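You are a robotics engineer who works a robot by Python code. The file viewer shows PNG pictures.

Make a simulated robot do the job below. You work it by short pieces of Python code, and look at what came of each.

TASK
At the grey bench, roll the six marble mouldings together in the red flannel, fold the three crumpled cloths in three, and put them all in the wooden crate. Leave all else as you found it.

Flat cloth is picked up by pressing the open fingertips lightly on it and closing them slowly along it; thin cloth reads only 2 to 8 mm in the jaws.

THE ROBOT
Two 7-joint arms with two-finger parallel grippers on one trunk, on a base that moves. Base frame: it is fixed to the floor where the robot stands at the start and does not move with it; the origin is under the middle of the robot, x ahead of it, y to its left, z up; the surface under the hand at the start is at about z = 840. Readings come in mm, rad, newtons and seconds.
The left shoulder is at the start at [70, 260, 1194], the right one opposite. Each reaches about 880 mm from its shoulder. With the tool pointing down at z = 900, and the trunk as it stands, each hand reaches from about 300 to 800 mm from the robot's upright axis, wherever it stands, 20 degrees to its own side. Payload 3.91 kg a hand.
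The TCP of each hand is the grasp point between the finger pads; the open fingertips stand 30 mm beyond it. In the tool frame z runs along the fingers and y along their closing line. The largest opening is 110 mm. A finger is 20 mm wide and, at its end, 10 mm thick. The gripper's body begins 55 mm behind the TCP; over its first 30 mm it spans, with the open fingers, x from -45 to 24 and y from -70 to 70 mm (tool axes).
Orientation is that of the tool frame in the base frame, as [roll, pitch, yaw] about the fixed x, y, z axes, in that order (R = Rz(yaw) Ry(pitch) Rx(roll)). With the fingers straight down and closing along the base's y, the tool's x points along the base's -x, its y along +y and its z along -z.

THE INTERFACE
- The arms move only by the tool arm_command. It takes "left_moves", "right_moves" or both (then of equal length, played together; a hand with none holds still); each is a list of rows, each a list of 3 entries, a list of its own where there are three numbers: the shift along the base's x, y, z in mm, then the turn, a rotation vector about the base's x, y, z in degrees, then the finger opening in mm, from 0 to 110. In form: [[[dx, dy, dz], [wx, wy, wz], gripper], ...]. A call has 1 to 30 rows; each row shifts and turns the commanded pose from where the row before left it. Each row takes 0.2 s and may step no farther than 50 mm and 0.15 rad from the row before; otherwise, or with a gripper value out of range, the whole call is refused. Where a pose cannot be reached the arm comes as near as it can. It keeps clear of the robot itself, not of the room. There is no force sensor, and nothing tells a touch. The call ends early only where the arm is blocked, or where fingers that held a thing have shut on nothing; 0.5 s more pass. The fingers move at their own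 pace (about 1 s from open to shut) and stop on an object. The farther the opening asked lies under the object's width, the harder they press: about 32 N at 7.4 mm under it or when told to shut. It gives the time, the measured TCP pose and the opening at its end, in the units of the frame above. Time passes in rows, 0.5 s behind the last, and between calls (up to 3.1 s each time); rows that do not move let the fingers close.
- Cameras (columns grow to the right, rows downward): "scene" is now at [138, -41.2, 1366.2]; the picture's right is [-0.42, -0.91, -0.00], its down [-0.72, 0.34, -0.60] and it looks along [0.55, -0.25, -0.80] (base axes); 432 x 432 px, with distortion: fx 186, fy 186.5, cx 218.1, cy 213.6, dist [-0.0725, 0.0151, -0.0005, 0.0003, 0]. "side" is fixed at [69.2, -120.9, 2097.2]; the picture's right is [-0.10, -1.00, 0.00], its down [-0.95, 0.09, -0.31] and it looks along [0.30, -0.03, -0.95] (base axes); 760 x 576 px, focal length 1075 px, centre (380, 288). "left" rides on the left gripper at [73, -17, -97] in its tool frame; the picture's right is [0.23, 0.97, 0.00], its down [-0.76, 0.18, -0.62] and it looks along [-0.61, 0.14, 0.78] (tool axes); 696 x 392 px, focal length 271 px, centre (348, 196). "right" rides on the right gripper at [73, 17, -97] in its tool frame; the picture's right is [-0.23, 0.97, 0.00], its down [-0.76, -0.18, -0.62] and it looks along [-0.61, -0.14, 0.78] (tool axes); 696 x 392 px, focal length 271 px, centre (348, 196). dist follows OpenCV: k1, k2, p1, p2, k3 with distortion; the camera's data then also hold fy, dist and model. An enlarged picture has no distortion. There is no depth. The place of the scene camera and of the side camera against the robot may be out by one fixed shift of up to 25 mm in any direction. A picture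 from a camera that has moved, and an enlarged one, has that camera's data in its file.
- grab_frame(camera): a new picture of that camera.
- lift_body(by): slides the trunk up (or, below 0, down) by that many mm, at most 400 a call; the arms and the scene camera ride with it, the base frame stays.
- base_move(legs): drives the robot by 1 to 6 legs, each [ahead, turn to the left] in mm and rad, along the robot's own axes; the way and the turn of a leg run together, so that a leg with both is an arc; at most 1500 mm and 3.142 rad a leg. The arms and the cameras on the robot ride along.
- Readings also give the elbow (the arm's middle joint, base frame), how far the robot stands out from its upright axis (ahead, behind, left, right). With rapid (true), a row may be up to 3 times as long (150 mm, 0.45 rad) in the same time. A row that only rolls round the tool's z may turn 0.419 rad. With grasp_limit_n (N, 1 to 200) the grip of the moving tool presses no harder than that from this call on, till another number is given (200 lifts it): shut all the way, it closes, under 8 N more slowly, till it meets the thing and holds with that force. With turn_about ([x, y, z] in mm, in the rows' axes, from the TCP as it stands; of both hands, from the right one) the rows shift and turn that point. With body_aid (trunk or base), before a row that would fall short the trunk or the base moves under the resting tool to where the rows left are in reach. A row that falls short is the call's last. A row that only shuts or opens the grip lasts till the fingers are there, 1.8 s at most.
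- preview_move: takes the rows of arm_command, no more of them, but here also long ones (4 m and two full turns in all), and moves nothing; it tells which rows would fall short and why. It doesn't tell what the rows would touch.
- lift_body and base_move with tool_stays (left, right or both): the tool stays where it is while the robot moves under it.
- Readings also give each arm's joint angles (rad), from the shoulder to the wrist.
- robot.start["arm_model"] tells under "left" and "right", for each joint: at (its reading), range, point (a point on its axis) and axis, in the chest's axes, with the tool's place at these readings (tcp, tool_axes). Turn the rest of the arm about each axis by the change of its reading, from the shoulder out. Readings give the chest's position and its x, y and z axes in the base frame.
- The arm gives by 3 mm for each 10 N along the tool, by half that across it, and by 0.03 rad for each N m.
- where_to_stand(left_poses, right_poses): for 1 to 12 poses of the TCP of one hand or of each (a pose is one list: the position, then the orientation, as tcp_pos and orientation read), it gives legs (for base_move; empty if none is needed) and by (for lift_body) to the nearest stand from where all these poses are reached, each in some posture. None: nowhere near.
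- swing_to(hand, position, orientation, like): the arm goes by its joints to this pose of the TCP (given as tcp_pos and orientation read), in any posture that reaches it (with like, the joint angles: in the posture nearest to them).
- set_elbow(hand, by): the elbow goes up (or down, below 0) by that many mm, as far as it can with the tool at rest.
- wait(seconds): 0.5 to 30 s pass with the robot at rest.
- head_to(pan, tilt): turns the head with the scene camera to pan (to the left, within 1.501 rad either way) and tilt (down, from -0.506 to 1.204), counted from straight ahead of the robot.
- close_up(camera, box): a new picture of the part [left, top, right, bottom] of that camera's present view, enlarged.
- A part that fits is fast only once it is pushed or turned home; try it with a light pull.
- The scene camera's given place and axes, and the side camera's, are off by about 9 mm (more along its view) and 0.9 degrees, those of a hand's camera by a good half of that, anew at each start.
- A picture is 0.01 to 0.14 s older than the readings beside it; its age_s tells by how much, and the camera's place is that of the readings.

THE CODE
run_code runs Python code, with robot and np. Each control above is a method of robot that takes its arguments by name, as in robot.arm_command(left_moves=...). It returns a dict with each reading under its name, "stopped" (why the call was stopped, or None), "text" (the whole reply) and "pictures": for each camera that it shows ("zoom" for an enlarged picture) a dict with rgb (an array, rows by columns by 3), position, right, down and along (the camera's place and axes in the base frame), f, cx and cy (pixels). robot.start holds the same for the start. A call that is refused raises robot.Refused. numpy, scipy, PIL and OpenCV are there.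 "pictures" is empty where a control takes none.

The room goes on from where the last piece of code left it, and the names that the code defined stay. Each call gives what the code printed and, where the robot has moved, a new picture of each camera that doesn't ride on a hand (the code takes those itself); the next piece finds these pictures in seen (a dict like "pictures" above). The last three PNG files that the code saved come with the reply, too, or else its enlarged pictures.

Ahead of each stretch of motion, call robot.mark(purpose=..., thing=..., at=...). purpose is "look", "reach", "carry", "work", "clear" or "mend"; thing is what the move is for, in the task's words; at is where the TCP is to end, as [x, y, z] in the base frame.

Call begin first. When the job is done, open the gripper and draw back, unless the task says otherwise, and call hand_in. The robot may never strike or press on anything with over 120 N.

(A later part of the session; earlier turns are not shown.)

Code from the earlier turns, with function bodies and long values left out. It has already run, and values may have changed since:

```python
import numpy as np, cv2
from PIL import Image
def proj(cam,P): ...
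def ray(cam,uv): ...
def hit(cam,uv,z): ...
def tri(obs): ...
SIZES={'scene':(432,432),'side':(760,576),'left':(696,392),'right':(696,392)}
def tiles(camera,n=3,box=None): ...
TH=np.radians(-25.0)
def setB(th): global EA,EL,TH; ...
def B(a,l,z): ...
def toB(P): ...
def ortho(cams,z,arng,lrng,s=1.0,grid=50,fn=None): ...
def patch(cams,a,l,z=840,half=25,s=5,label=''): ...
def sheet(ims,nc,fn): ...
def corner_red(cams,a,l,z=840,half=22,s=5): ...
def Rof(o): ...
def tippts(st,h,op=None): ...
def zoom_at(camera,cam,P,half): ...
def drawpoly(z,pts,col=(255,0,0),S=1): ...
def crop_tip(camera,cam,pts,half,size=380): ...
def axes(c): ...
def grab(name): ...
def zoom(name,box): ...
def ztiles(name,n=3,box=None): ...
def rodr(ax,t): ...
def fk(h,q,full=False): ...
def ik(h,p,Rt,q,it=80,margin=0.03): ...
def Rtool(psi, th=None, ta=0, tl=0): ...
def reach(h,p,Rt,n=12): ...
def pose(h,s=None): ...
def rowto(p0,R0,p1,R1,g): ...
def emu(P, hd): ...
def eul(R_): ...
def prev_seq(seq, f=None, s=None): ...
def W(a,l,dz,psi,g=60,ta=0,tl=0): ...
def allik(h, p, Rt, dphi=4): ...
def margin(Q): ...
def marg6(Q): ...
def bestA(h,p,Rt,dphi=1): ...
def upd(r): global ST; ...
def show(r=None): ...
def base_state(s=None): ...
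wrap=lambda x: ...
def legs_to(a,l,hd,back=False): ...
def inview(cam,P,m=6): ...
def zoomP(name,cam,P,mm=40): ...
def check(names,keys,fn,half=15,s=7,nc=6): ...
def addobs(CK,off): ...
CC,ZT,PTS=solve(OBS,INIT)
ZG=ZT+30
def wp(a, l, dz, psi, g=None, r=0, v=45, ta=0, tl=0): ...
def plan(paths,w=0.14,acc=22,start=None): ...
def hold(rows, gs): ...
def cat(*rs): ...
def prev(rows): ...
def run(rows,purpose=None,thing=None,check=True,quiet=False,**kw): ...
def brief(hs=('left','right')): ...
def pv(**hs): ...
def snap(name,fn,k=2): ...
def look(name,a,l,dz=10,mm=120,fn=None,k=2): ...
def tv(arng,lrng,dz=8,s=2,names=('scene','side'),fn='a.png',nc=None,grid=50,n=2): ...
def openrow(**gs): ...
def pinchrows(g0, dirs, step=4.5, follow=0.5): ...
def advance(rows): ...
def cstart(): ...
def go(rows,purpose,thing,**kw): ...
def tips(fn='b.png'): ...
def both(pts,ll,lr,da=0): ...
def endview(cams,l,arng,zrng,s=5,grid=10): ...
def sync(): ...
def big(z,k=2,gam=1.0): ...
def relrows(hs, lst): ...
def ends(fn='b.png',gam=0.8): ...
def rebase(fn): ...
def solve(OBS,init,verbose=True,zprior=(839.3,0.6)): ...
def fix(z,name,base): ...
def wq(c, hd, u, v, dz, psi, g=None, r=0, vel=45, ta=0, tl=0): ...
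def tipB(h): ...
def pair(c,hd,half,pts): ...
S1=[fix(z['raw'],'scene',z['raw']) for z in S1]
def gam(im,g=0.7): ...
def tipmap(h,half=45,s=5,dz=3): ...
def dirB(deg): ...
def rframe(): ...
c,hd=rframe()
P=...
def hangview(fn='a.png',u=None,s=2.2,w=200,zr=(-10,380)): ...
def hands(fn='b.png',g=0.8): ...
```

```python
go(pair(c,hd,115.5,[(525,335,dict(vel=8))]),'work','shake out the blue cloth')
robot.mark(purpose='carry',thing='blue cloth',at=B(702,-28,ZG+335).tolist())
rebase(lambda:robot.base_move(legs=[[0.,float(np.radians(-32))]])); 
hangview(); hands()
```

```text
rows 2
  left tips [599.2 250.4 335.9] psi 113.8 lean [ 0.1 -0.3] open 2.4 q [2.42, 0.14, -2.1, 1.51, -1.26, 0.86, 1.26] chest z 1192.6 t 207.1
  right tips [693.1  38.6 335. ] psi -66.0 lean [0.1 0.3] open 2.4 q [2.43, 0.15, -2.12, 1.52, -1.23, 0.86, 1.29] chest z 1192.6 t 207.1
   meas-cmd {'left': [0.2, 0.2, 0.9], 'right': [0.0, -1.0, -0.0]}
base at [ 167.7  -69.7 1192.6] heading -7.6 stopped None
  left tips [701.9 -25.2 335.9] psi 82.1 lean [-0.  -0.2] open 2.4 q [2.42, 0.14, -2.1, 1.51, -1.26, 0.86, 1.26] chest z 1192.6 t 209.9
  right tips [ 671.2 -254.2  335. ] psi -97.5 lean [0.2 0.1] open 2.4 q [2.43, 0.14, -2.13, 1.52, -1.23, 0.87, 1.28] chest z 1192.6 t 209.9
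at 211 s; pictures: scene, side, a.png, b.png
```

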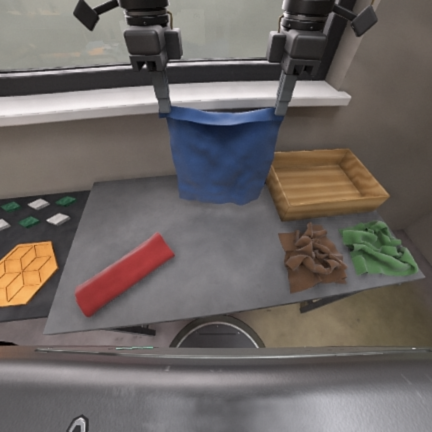

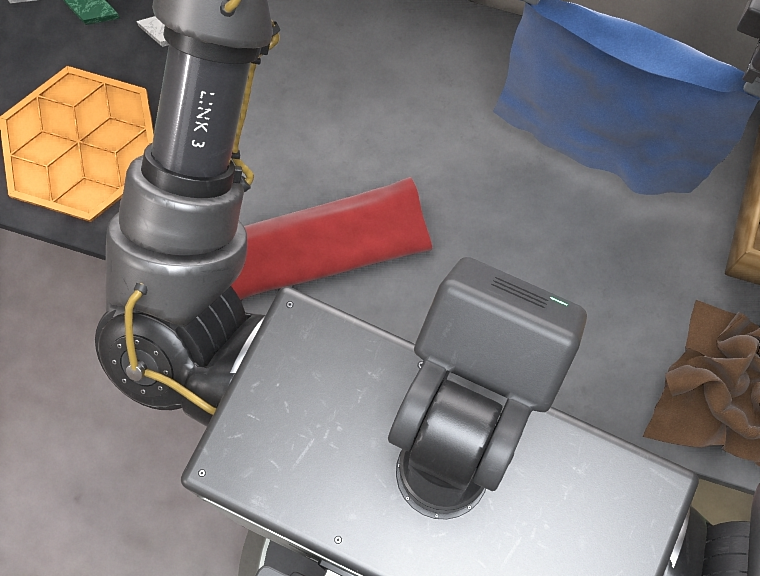

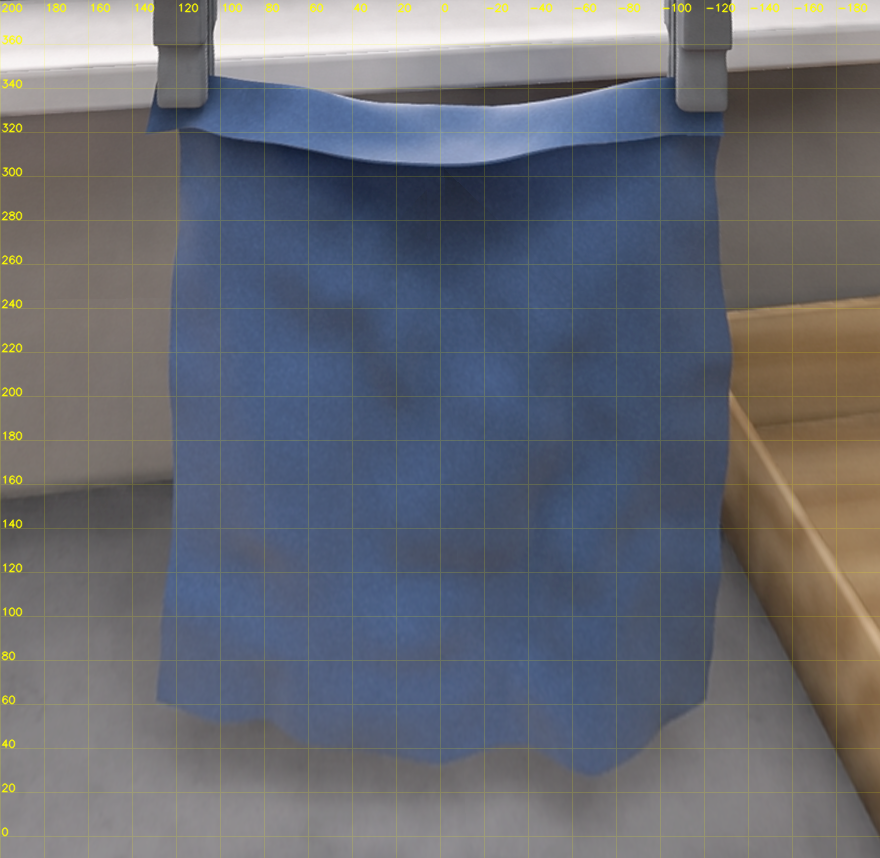

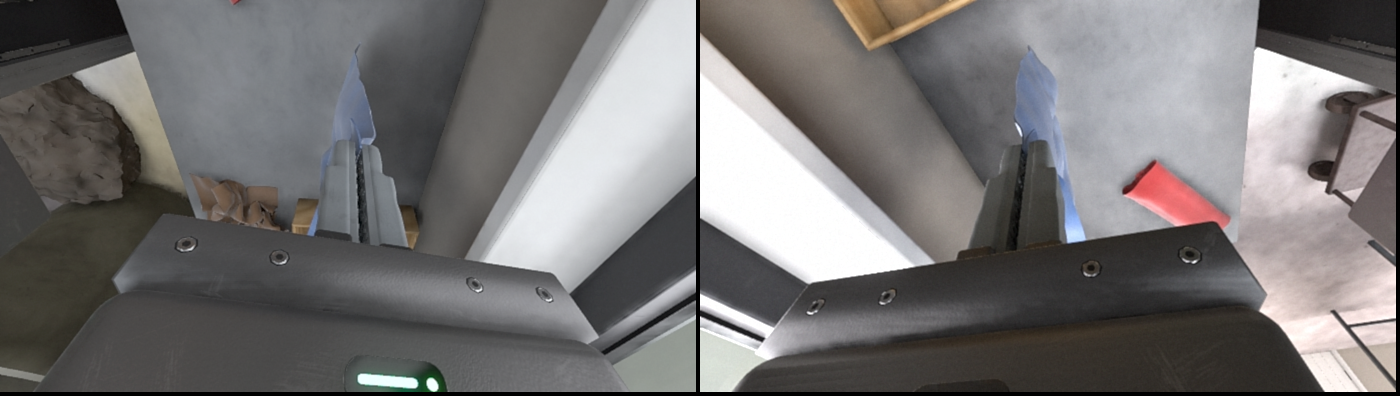

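```python
def hangpt(y,z):
    c,hd=rframe(); mid=(tipB('left')+tipB('right'))/2; return B(mid[0],mid[1],ZT+z)+dirB(hd+90)*y
sync()
cs,cl,cr,cd=grab('scene'),grab('left'),grab('right'),grab('side')
for nm,o in (('L',[(cl,(358,46)),(cs,proj(cs,hangpt(129,61))[0]),(cd,(495,110))]),('R',[(cr,(329,46)),(cs,proj(cs,hangpt(-121,62))[0]),(cd,(693,190))])):
    for oo in (o,o[:2]):
        p,res=tri(oo); print(nm,np.round(toB(p)-[0,0,ZT],1),res)
print(tipB('left'),tipB('right'))
sheet([big(zoom('left',[290,30,420,170]),1,0.7),big(zoom('right',[270,30,400,170]),1,0.9)],2,'a.png')
```

```text
L [710.  -12.5  57.7] [2.4 2.9 2.7]
L [709.2 -13.1  56.1] [2.2 2.2]
R [ 685.3 -266.4   46.9] [1.1 2.1 2.8]
R [ 684.3 -265.8   45.4] [0.7 0.7]
[701.94259525 -25.19380273 335.88807875] [ 671.24716971 -254.23468628  334.98808987]
at 211 s; pictures: a.png
```

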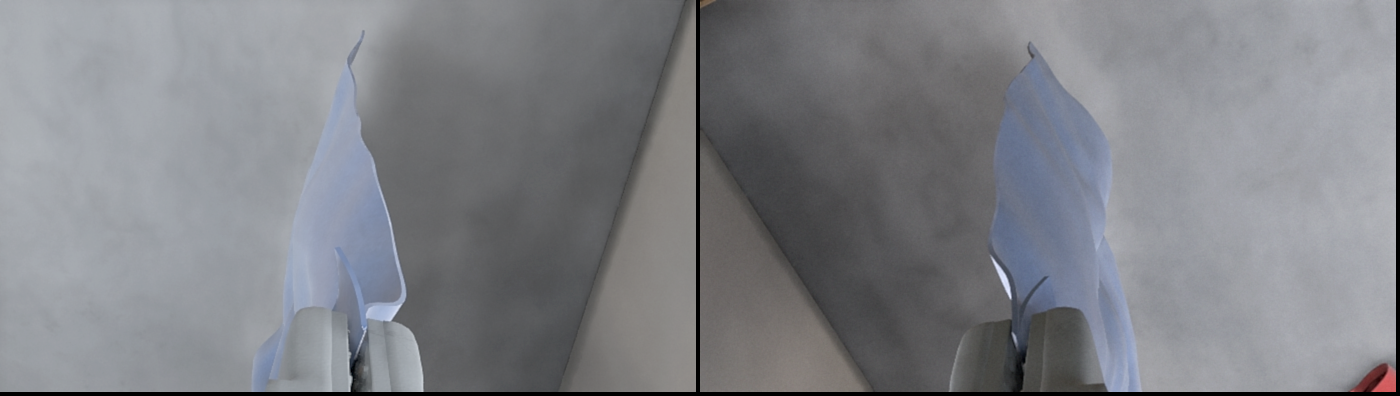

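```python
Image.fromarray(big(cl,2,1.2)).save('a.png'); zz=zoom('scene',[60,70,160,170]); Image.fromarray(big(zz,2,1.2)).save('b.png')
def az(cam,uv):
    d=toB(ray(cam,uv)[0]); p=toB(cam['position']); return p[[0,2]],d[[0,2]]
def isect(o1,o2):
    (p,d),(q,e)=o1,o2; t=np.linalg.solve(np.stack([d,-e],1),q-p); return p+d*t[0]
for uv in [(470,260),(540,130),(486,262),(575,295),(690,180)]:
    p,d=az(cl,uv); print('left',uv,np.round(p),'slope',round(d[1]/d[0],3))
for uv in [(100,108),(100,115),(100,122),(100,126)]:
    p,d=az(cs,uv); print('scene',uv,np.round(p),'slope',round(d[1]/d[0],3))
```

```text
left (470, 260) [ 692. 1310.] slope -1.239
left (540, 130) [ 692. 1310.] slope -1.269
left (486, 262) [ 692. 1310.] slope -1.104
left (575, 295) [ 692. 1310.] slope -0.615
left (690, 180) [ 692. 1310.] slope -0.633
scene (100, 108) [ 306. 1353.] slope -0.413
scene (100, 115) [ 306. 1353.] slope -0.447
scene (100, 122) [ 306. 1353.] slope -0.482
scene (100, 126) [ 306. 1353.] slope -0.503
at 211 s; pictures: a.png, b.png
```

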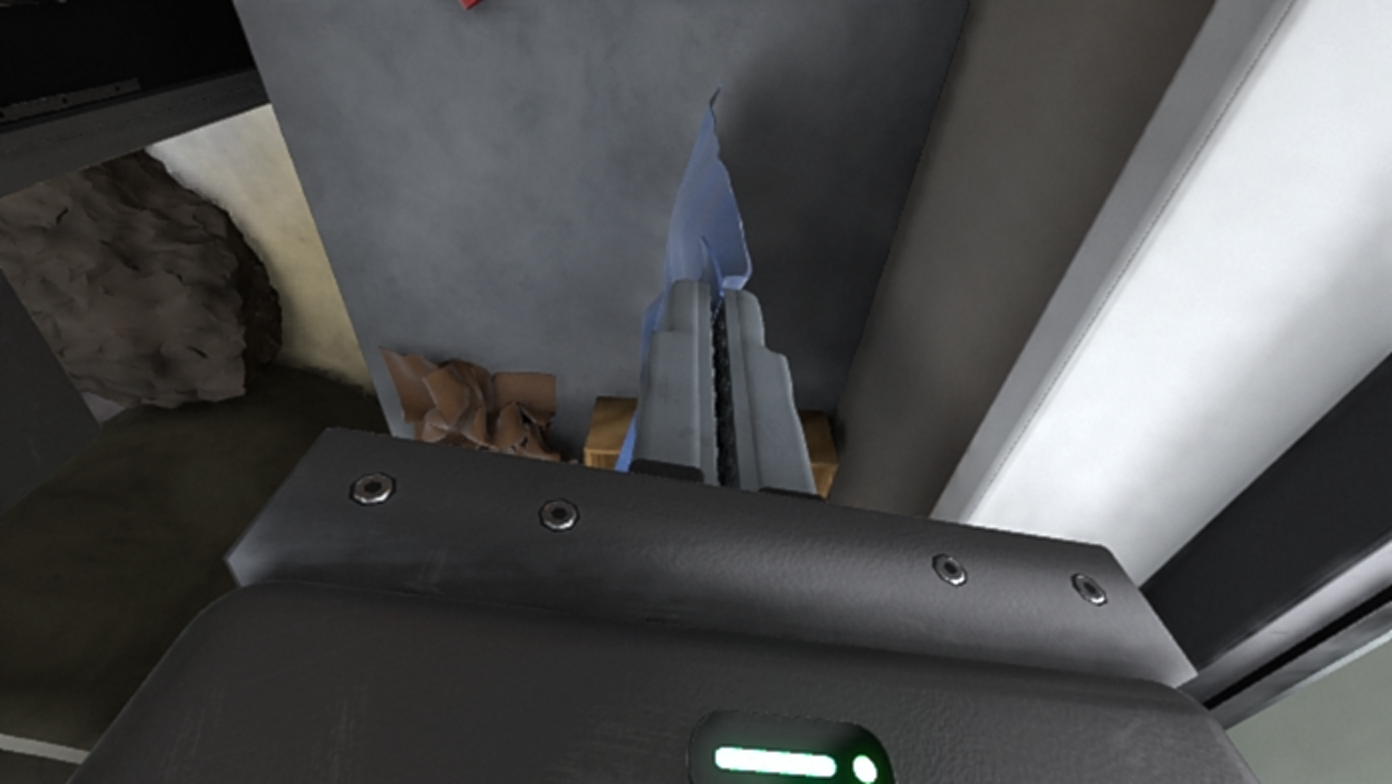

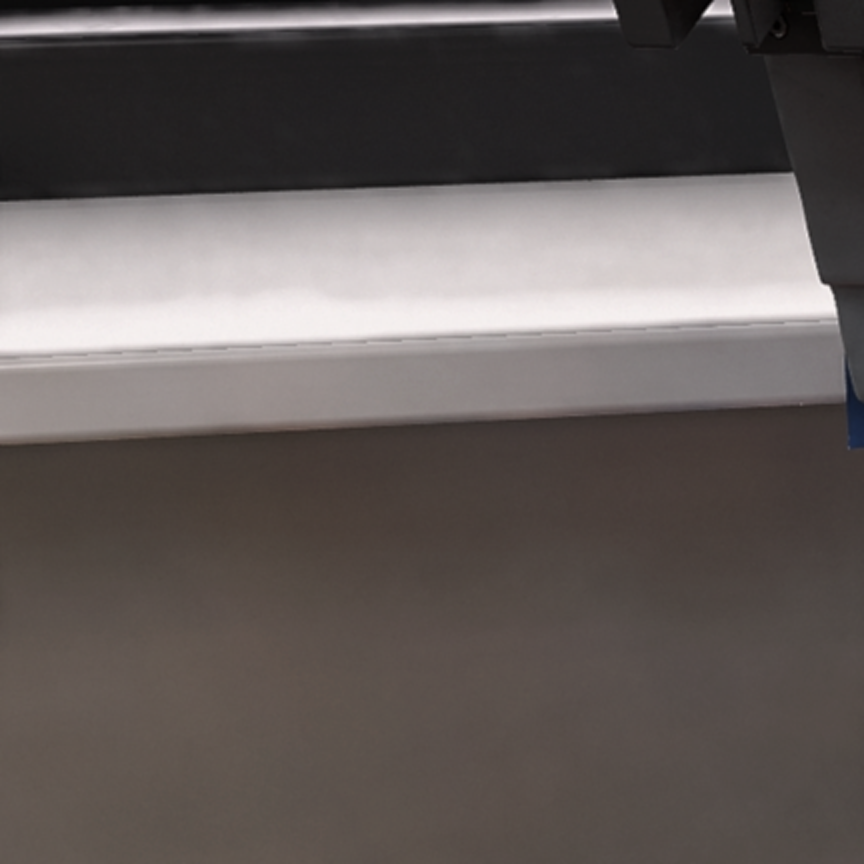

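```python
c,hd=rframe(); BH=117
go(pair(c,hd,BH,[(636,312,dict(r=12,vel=26)),(622,290,dict(r=12,vel=18)),(570,266,dict(r=15,vel=18)),(520,216,dict(vel=18))]),'work','fold the blue cloth in three')
def fv(c,hd,ur,vr,dz=3,s=2,names=('scene','side','left','right'),fn='a.png',nc=2,grid=20,n=1,g=0.8):
    # top view in a turned frame
    global TH
    th0=TH; P0=B(c[0],c[1],0); setB(th0+np.radians(hd)); ims=[]
    try:
        for nme in names:
            cam=grab(nme); cam2=dict(cam); cam2['position']=cam['position']-P0
            uv=proj(cam2,[B(a,l,ZT+dz) for a in ur for l in vr]); W_,H_=SIZES[nme]
            box=[0,0,W_,H_] if (uv[:,0]<-9000).any() else [max(0,uv[:,0].min()-3),max(0,uv[:,1].min()-3),min(W_,uv[:,0].max()+3),min(H_,uv[:,1].max()+3)]
            zs=[dict(z,position=z['position']-P0) for z in ztiles(nme,n,box)]
            o=gam(ortho(zs,ZT+dz,ur,vr,s,grid),g if nme!='right' else 1); cv2.putText(o,nme,(40,o.shape[0]-6),0,0.5,(0,255,255),1,cv2.LINE_AA); ims.append(o)
    finally: setB(th0)
    sheet(ims,nc,fn)
fv(c,hd,(460,680),(-160,160)); hands()
```

```text
rows 14
  left tips [698.6 -22.6 215.9] psi 82.1 lean [-0.  -0.3] open 2.4 q [2.19, 0.23, -2.03, 1.72, -1.18, 0.55, 1.46] chest z 1192.6 t 214.0
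  right tips [ 667.6 -253.7  216. ] psi -97.5 lean [0.3 0.1] open 2.4 q [2.21, 0.22, -2.05, 1.73, -1.15, 0.56, 1.47] chest z 1192.6 t 214.0
   meas-cmd {'left': [-0.0, 0.4, -0.1], 'right': [-0.1, 1.1, -0.0]}
at 215 s; pictures: scene, side, a.png, b.png
```

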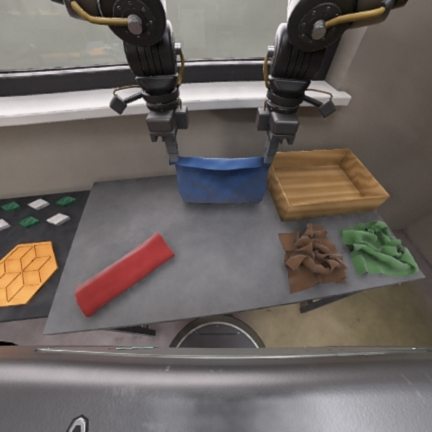

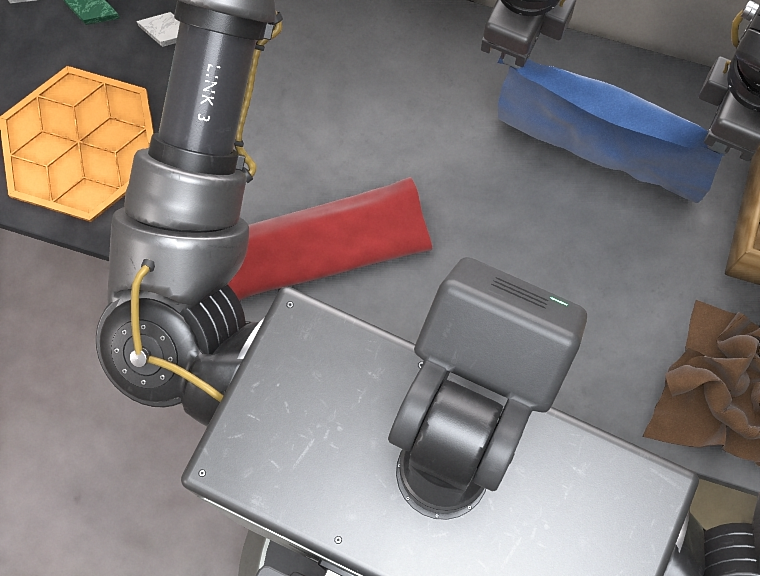

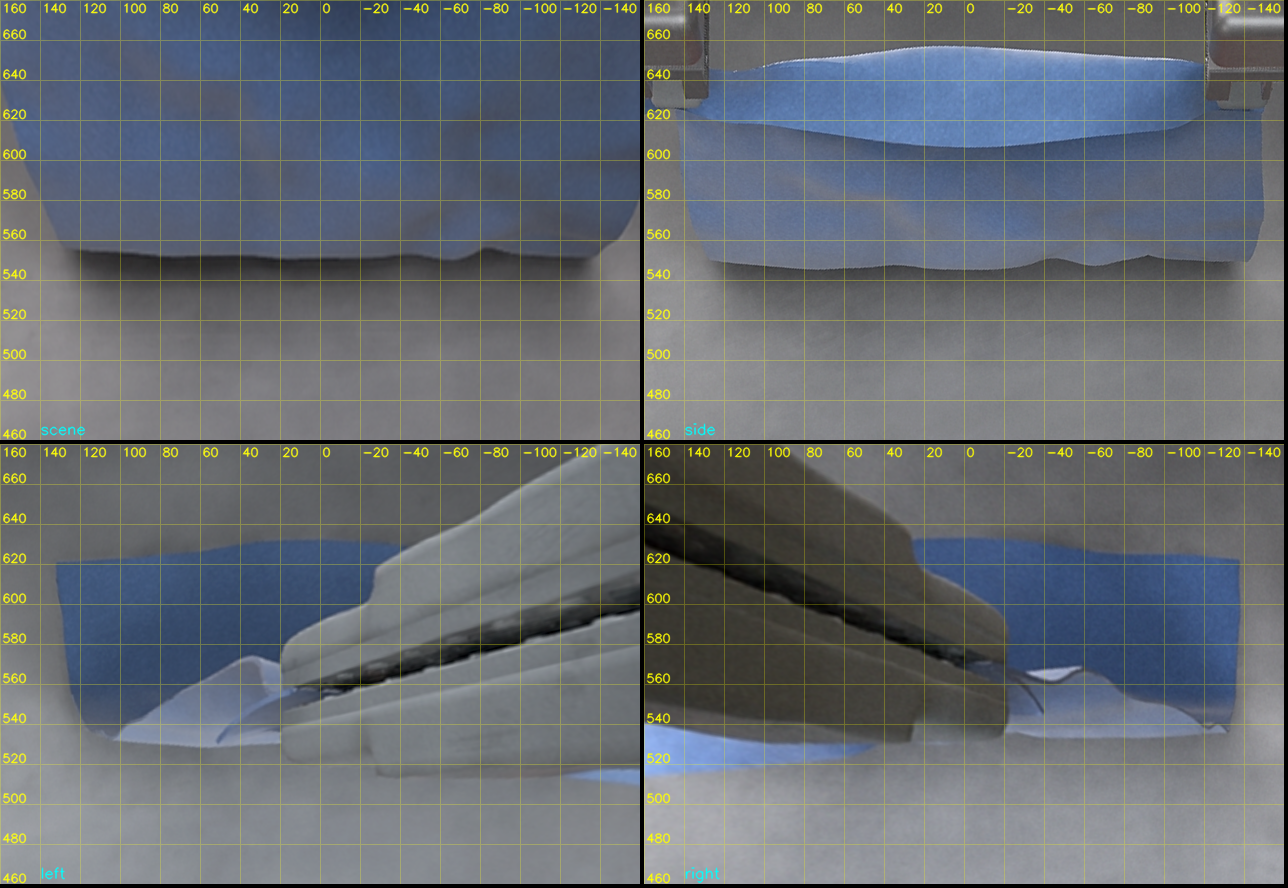

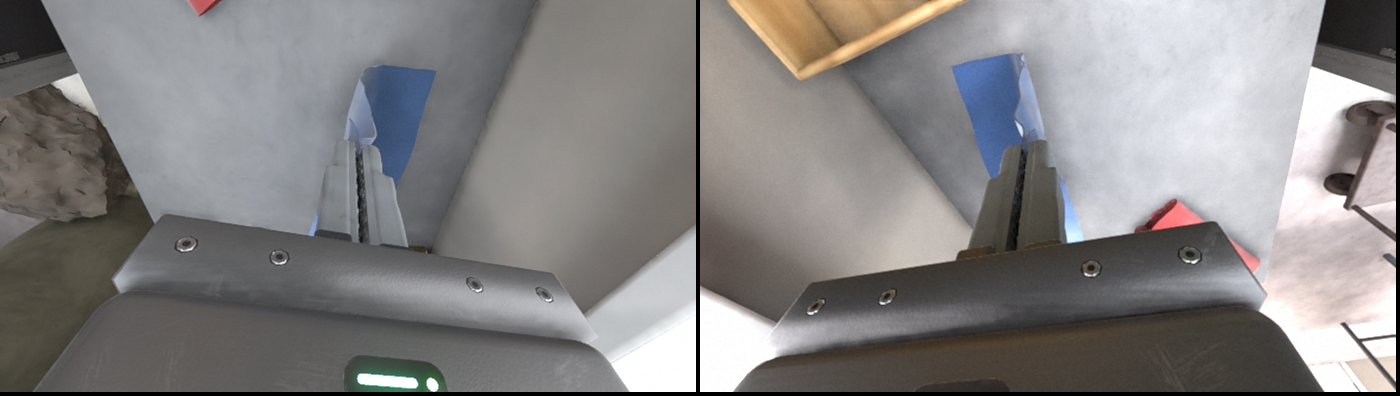

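```python
go(pair(c,hd,BH,[(512,200,dict(r=8,vel=14)),(519,184,dict(r=8,vel=14)),(600,108,dict(vel=18))]),'work','fold the blue cloth in three')
fv(c,hd,(460,680),(-160,160)); hands()
```

```text
rows 10
  left tips [777.8 -32.9 107.2] psi 82.1 lean [-0.  -0.2] open 2.4 q [1.96, 0.11, -2.19, 1.37, -1.07, 0.48, 1.26] chest z 1192.1 t 217.3
  right tips [ 746.8 -264.8  108. ] psi -97.5 lean [ 0.2 -0. ] open 2.4 q [1.96, 0.11, -2.21, 1.38, -1.05, 0.49, 1.27] chest z 1192.1 t 217.3
   meas-cmd {'left': [-0.2, 0.8, -0.8], 'right': [-0.2, 0.6, -0.0]}
at 217 s; pictures: scene, side, a.png, b.png
```

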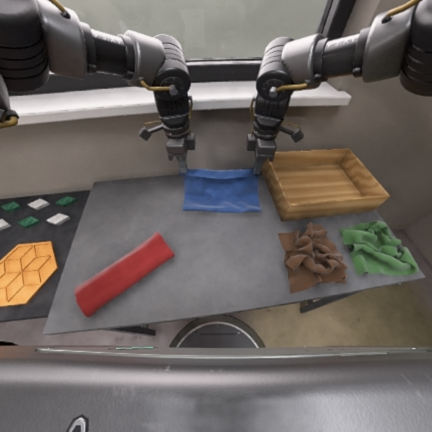

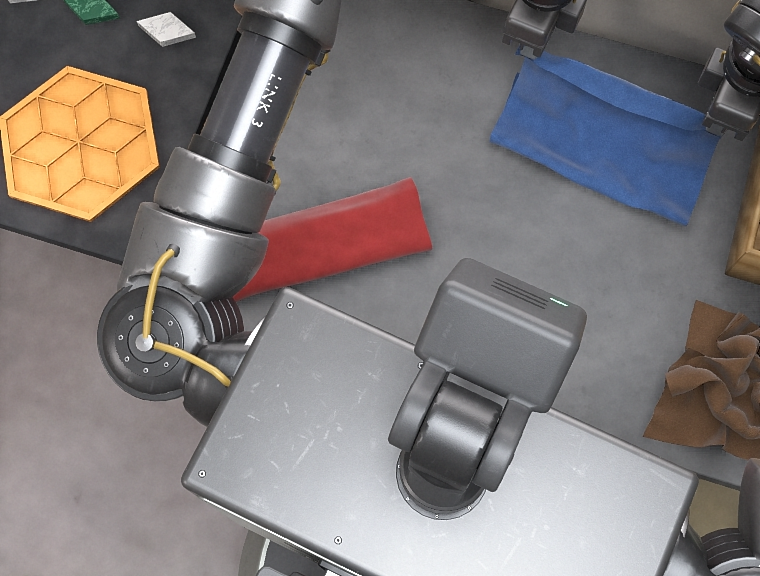

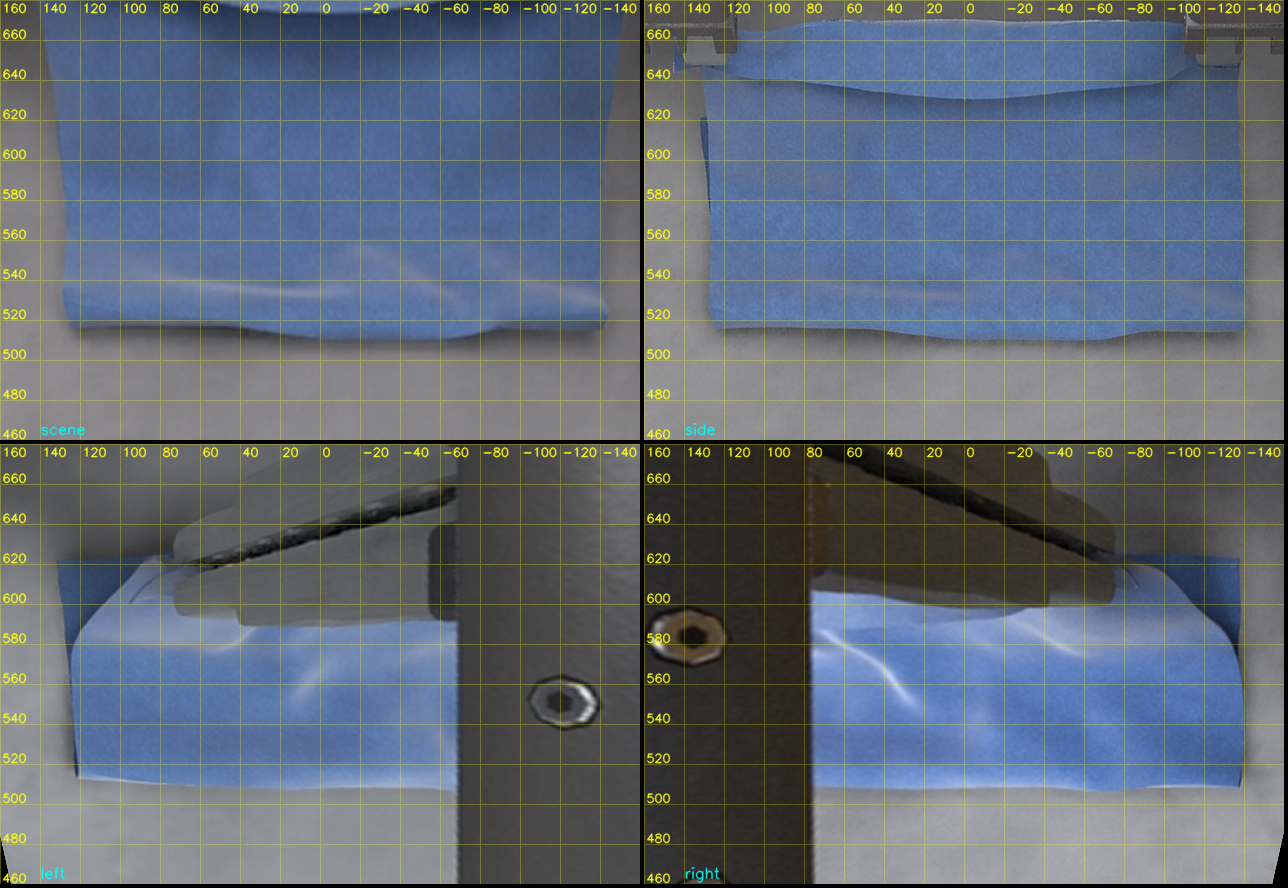

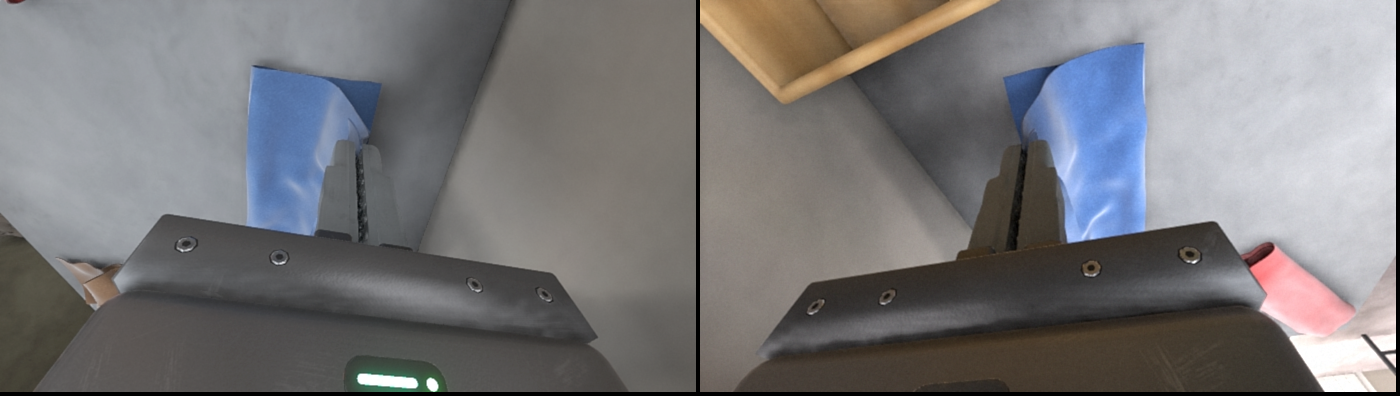

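```python
go(pair(c,hd,BH,[(621,88,dict(r=8,vel=14)),(615,72,dict(r=8,vel=14)),(566,32,dict(r=10,vel=16)),(550,22,dict(vel=10))]),'work','fold the blue cloth in three')
fv(c,hd,(460,680),(-160,160)); tips()
```

```text
rows 10
  left tips [728.7 -26.2  21.5] psi 82.2 lean [ 0.1 -0.2] open 2.4 q [1.83, 0.17, -2.19, 1.58, -0.99, 0.24, 1.41] chest z 1192.1 t 219.8
  right tips [ 697.2 -258.4   22.1] psi -97.5 lean [0.2 0.1] open 2.4 q [1.81, 0.18, -2.15, 1.58, -1.03, 0.23, 1.4] chest z 1192.1 t 219.8
   meas-cmd {'left': [0.3, 0.8, -0.5], 'right': [-0.2, 0.4, 0.1]}
at 220 s; pictures: scene, side, a.png, b.png
```

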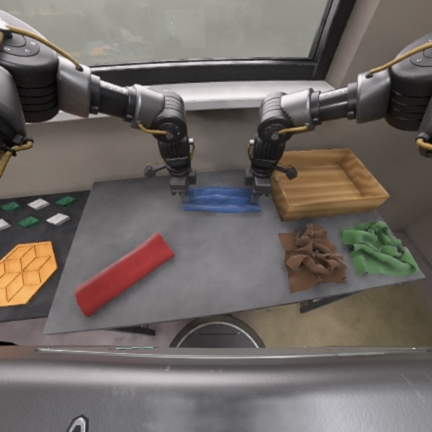

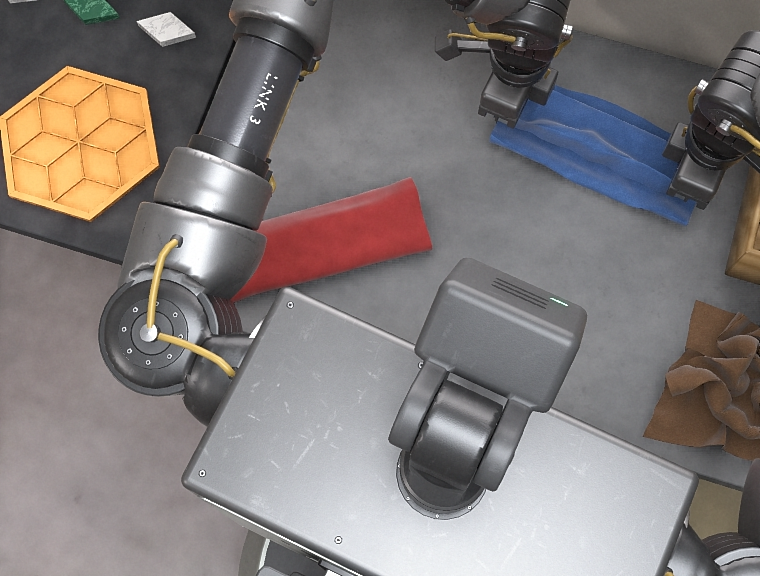

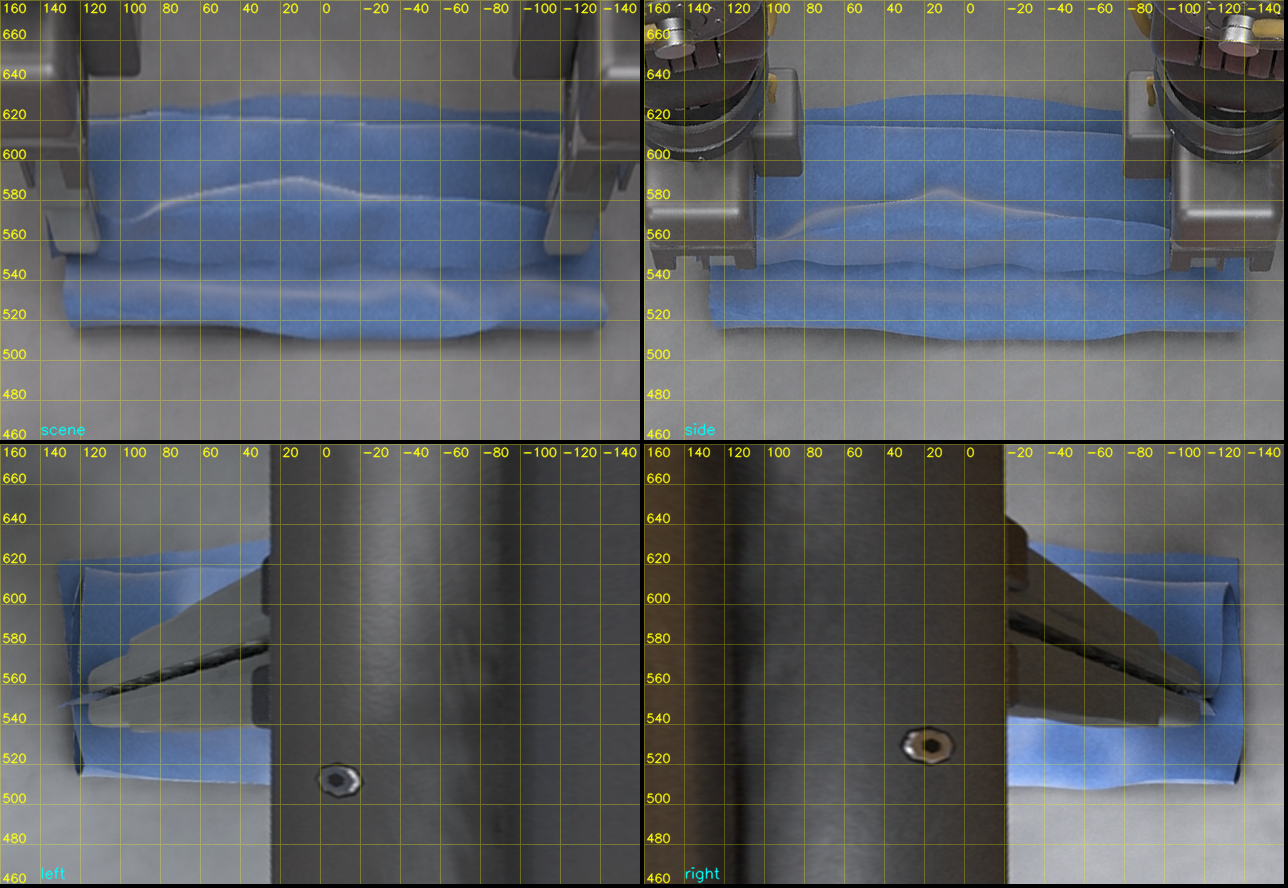

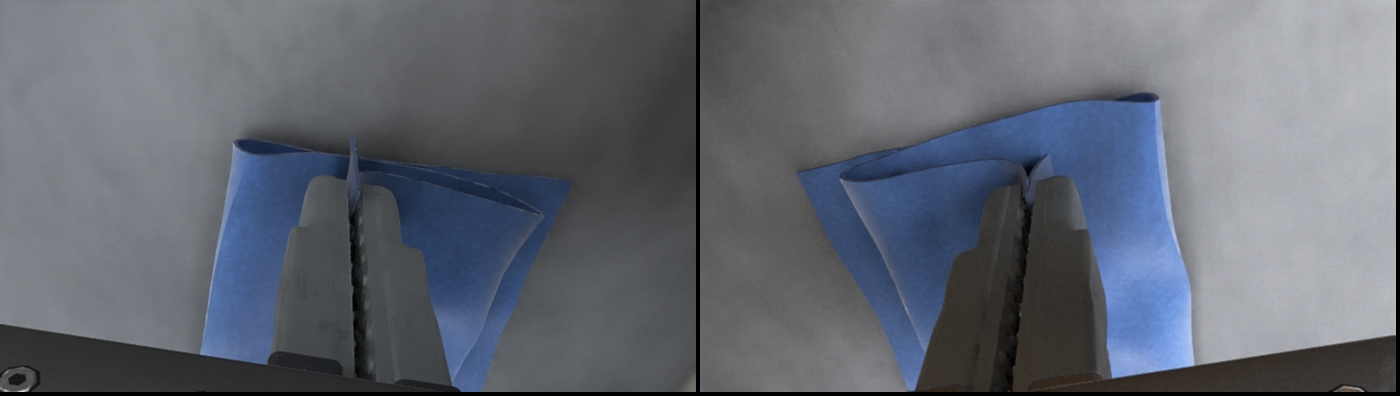

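```python
go(pair(c,hd,BH,[(556,15,dict(r=4,vel=7)),(563,8,dict(r=2,vel=7)),(563,4.7,dict(vel=5))]),'work','fold the blue cloth in three')
tips('a.png')
def spread(hd,lst,hs=('left','right')):
    return {h:[[[float(x) for x in dirB(hd)*u+np.array([0,0,z])],[0.,0.,0.],float(g)] for u,z,g in lst] for h in hs}
go(spread(hd,[(-4,0,10),(-5,0,16),(-5,0,22),(-5,0,28),(-5,0,34)]),'work','fold the blue cloth in three',check=False)
tips(); fv(c,hd,(460,680),(-160,160),names=('scene','side'),fn='c.png')
```

```text
rows 4
  left tips [741.1 -28.4   5.2] psi 82.2 lean [-0.  -0.2] open 2.4 q [1.79, 0.14, -2.2, 1.5, -0.98, 0.26, 1.36] chest z 1192.1 t 221.3
  right tips [ 710.  -260.2    5.6] psi -97.5 lean [ 0.3 -0. ] open 2.4 q [1.77, 0.16, -2.17, 1.5, -1.02, 0.23, 1.35] chest z 1192.1 t 221.3
   meas-cmd {'left': [-0.2, 0.3, 0.5], 'right': [-0.3, 0.3, 0.9]}
rows 5
  left tips [717.8 -25.    5.3] psi 82.3 lean [ 0.3 -0.2] open 33.7 q [1.79, 0.18, -2.18, 1.61, -0.99, 0.19, 1.43] chest z 1192.1 t 222.6
  right tips [ 687.1 -256.7    5.5] psi -97.8 lean [ 0.2 -0.1] open 33.7 q [1.78, 0.18, -2.14, 1.6, -1.03, 0.18, 1.42] chest z 1192.1 t 222.6
   meas-cmd {'left': [0.2, 0.6, 0.6], 'right': [0.6, 0.7, 0.8]}
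at 223 s; pictures: scene, side, a.png, b.png, c.png
```

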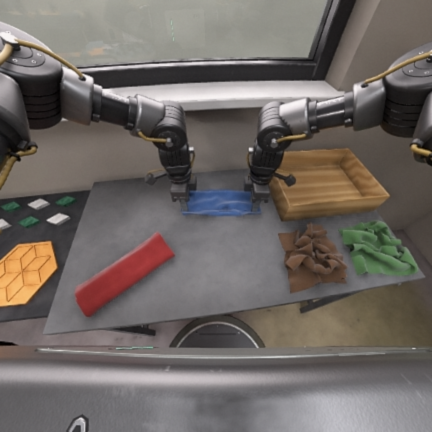

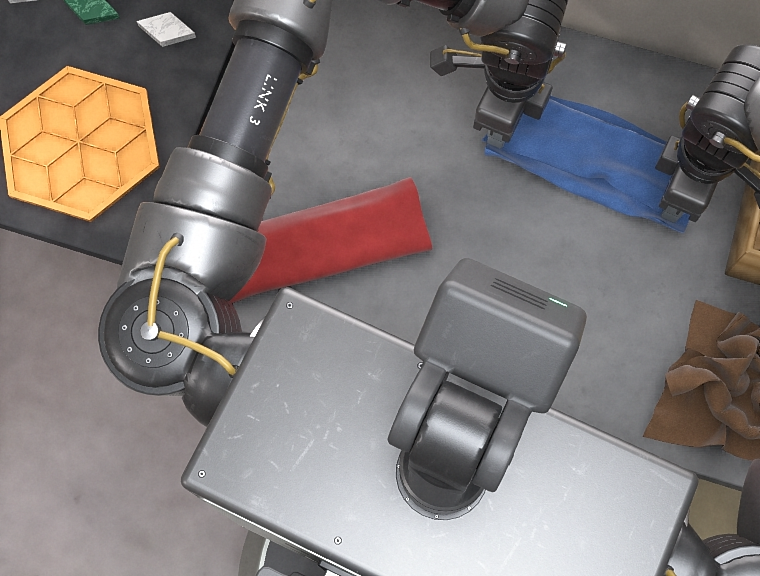

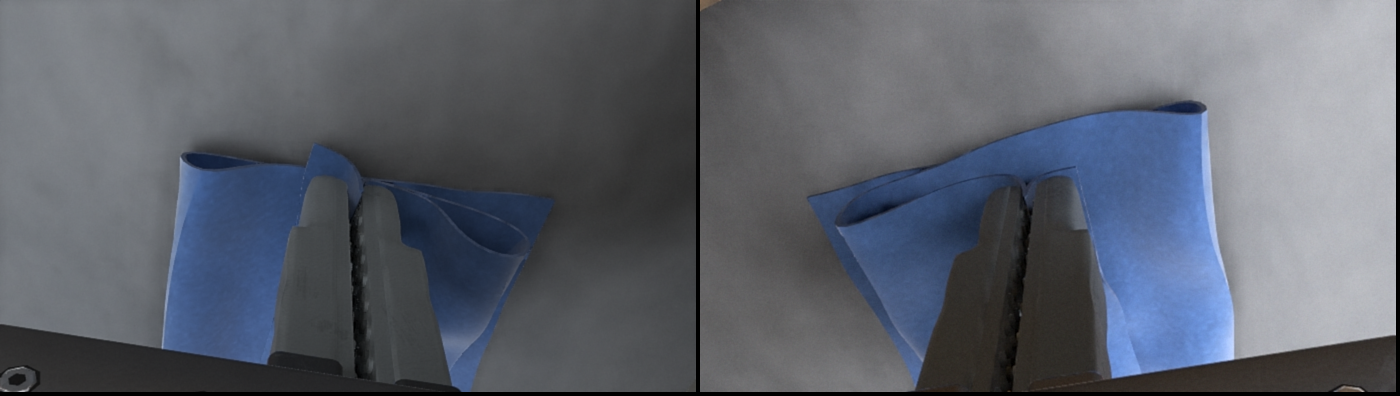

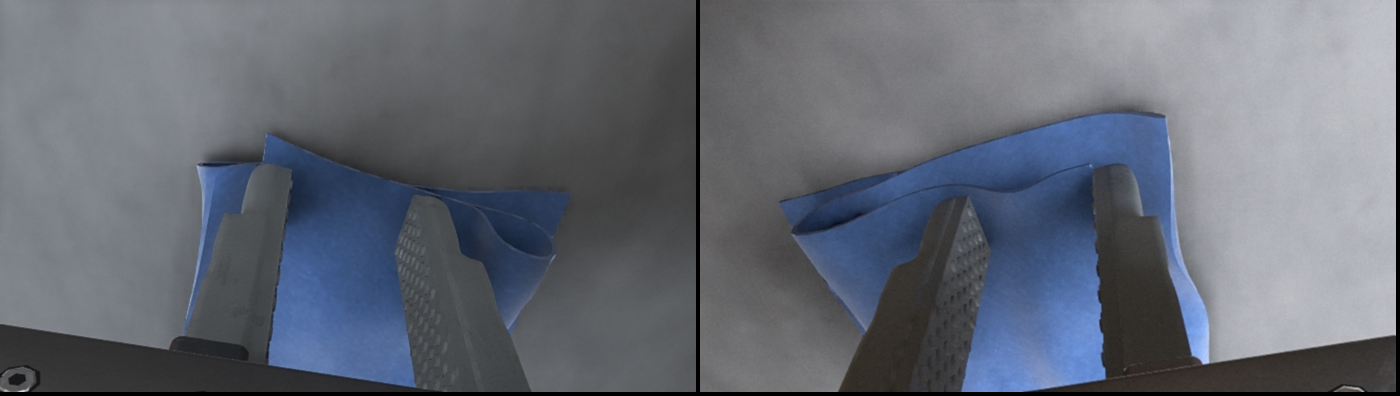

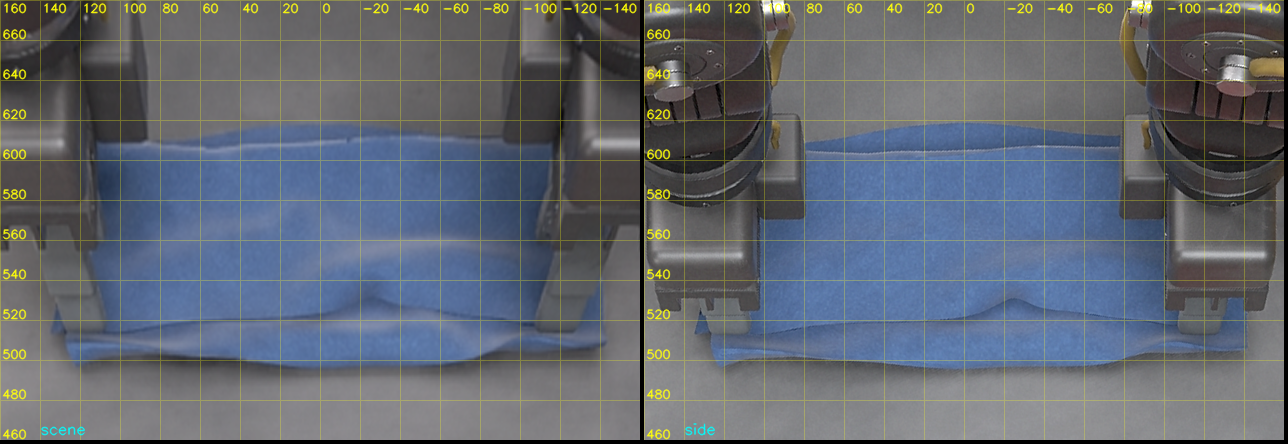

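```python
go(pair(c,hd,BH,[(539,45,dict(g=34,r=20,vel=18)),(470,120,dict(g=32,vel=32))]),'clear','blue cloth')
fv(c,hd,(460,680),(-160,160),names=('scene','side'),fn='c.png')
def region(name,ar,lr,n=2,dz=15):
    cam=grab(name); uv=proj(cam,[B(a,l,ZT+z) for a in ar for l in lr for z in (0,dz*3)]); W_,H_=SIZES[name]
    box=[0,0,W_,H_] if (uv[:,0]<-9000).any() else [max(0,uv[:,0].min()-3),max(0,uv[:,1].min()-3),min(W_,uv[:,0].max()+3),min(H_,uv[:,1].max()+3)]
    return ztiles(name,n,box)
ar,lr=(370,630),(-510,-270)
S3=region('scene',ar,lr); 
sheet([gam(ortho(S3,ZT+3,ar,lr,2.9,20)),gam(ortho(S1,ZT+3,ar,lr,2.9,20))],2,'a.png')
ar,lr=(370,630),(-730,-490)
S4=region('scene',ar,lr); 
sheet([gam(ortho(S4,ZT+3,ar,lr,2.9,20)),gam(ortho(S1,ZT+3,ar,lr,2.9,20))],2,'b.png')
```

```text
rows 7
  left tips [649.6 -15.6 119.5] psi 82.3 lean [ 0.2 -0.2] open 30.9 q [2.04, 0.26, -2.05, 1.97, -1.08, 0.28, 1.68] chest z 1193.2 t 224.4
  right tips [ 618.5 -247.9  120.3] psi -97.8 lean [ 0.1 -0.1] open 30.9 q [2.02, 0.26, -2.02, 1.97, -1.11, 0.28, 1.67] chest z 1193.2 t 224.4
   meas-cmd {'left': [0.4, 0.8, -0.5], 'right': [0.5, 0.3, 0.3]}
at 224 s; pictures: scene, side, c.png, a.png, b.png
```

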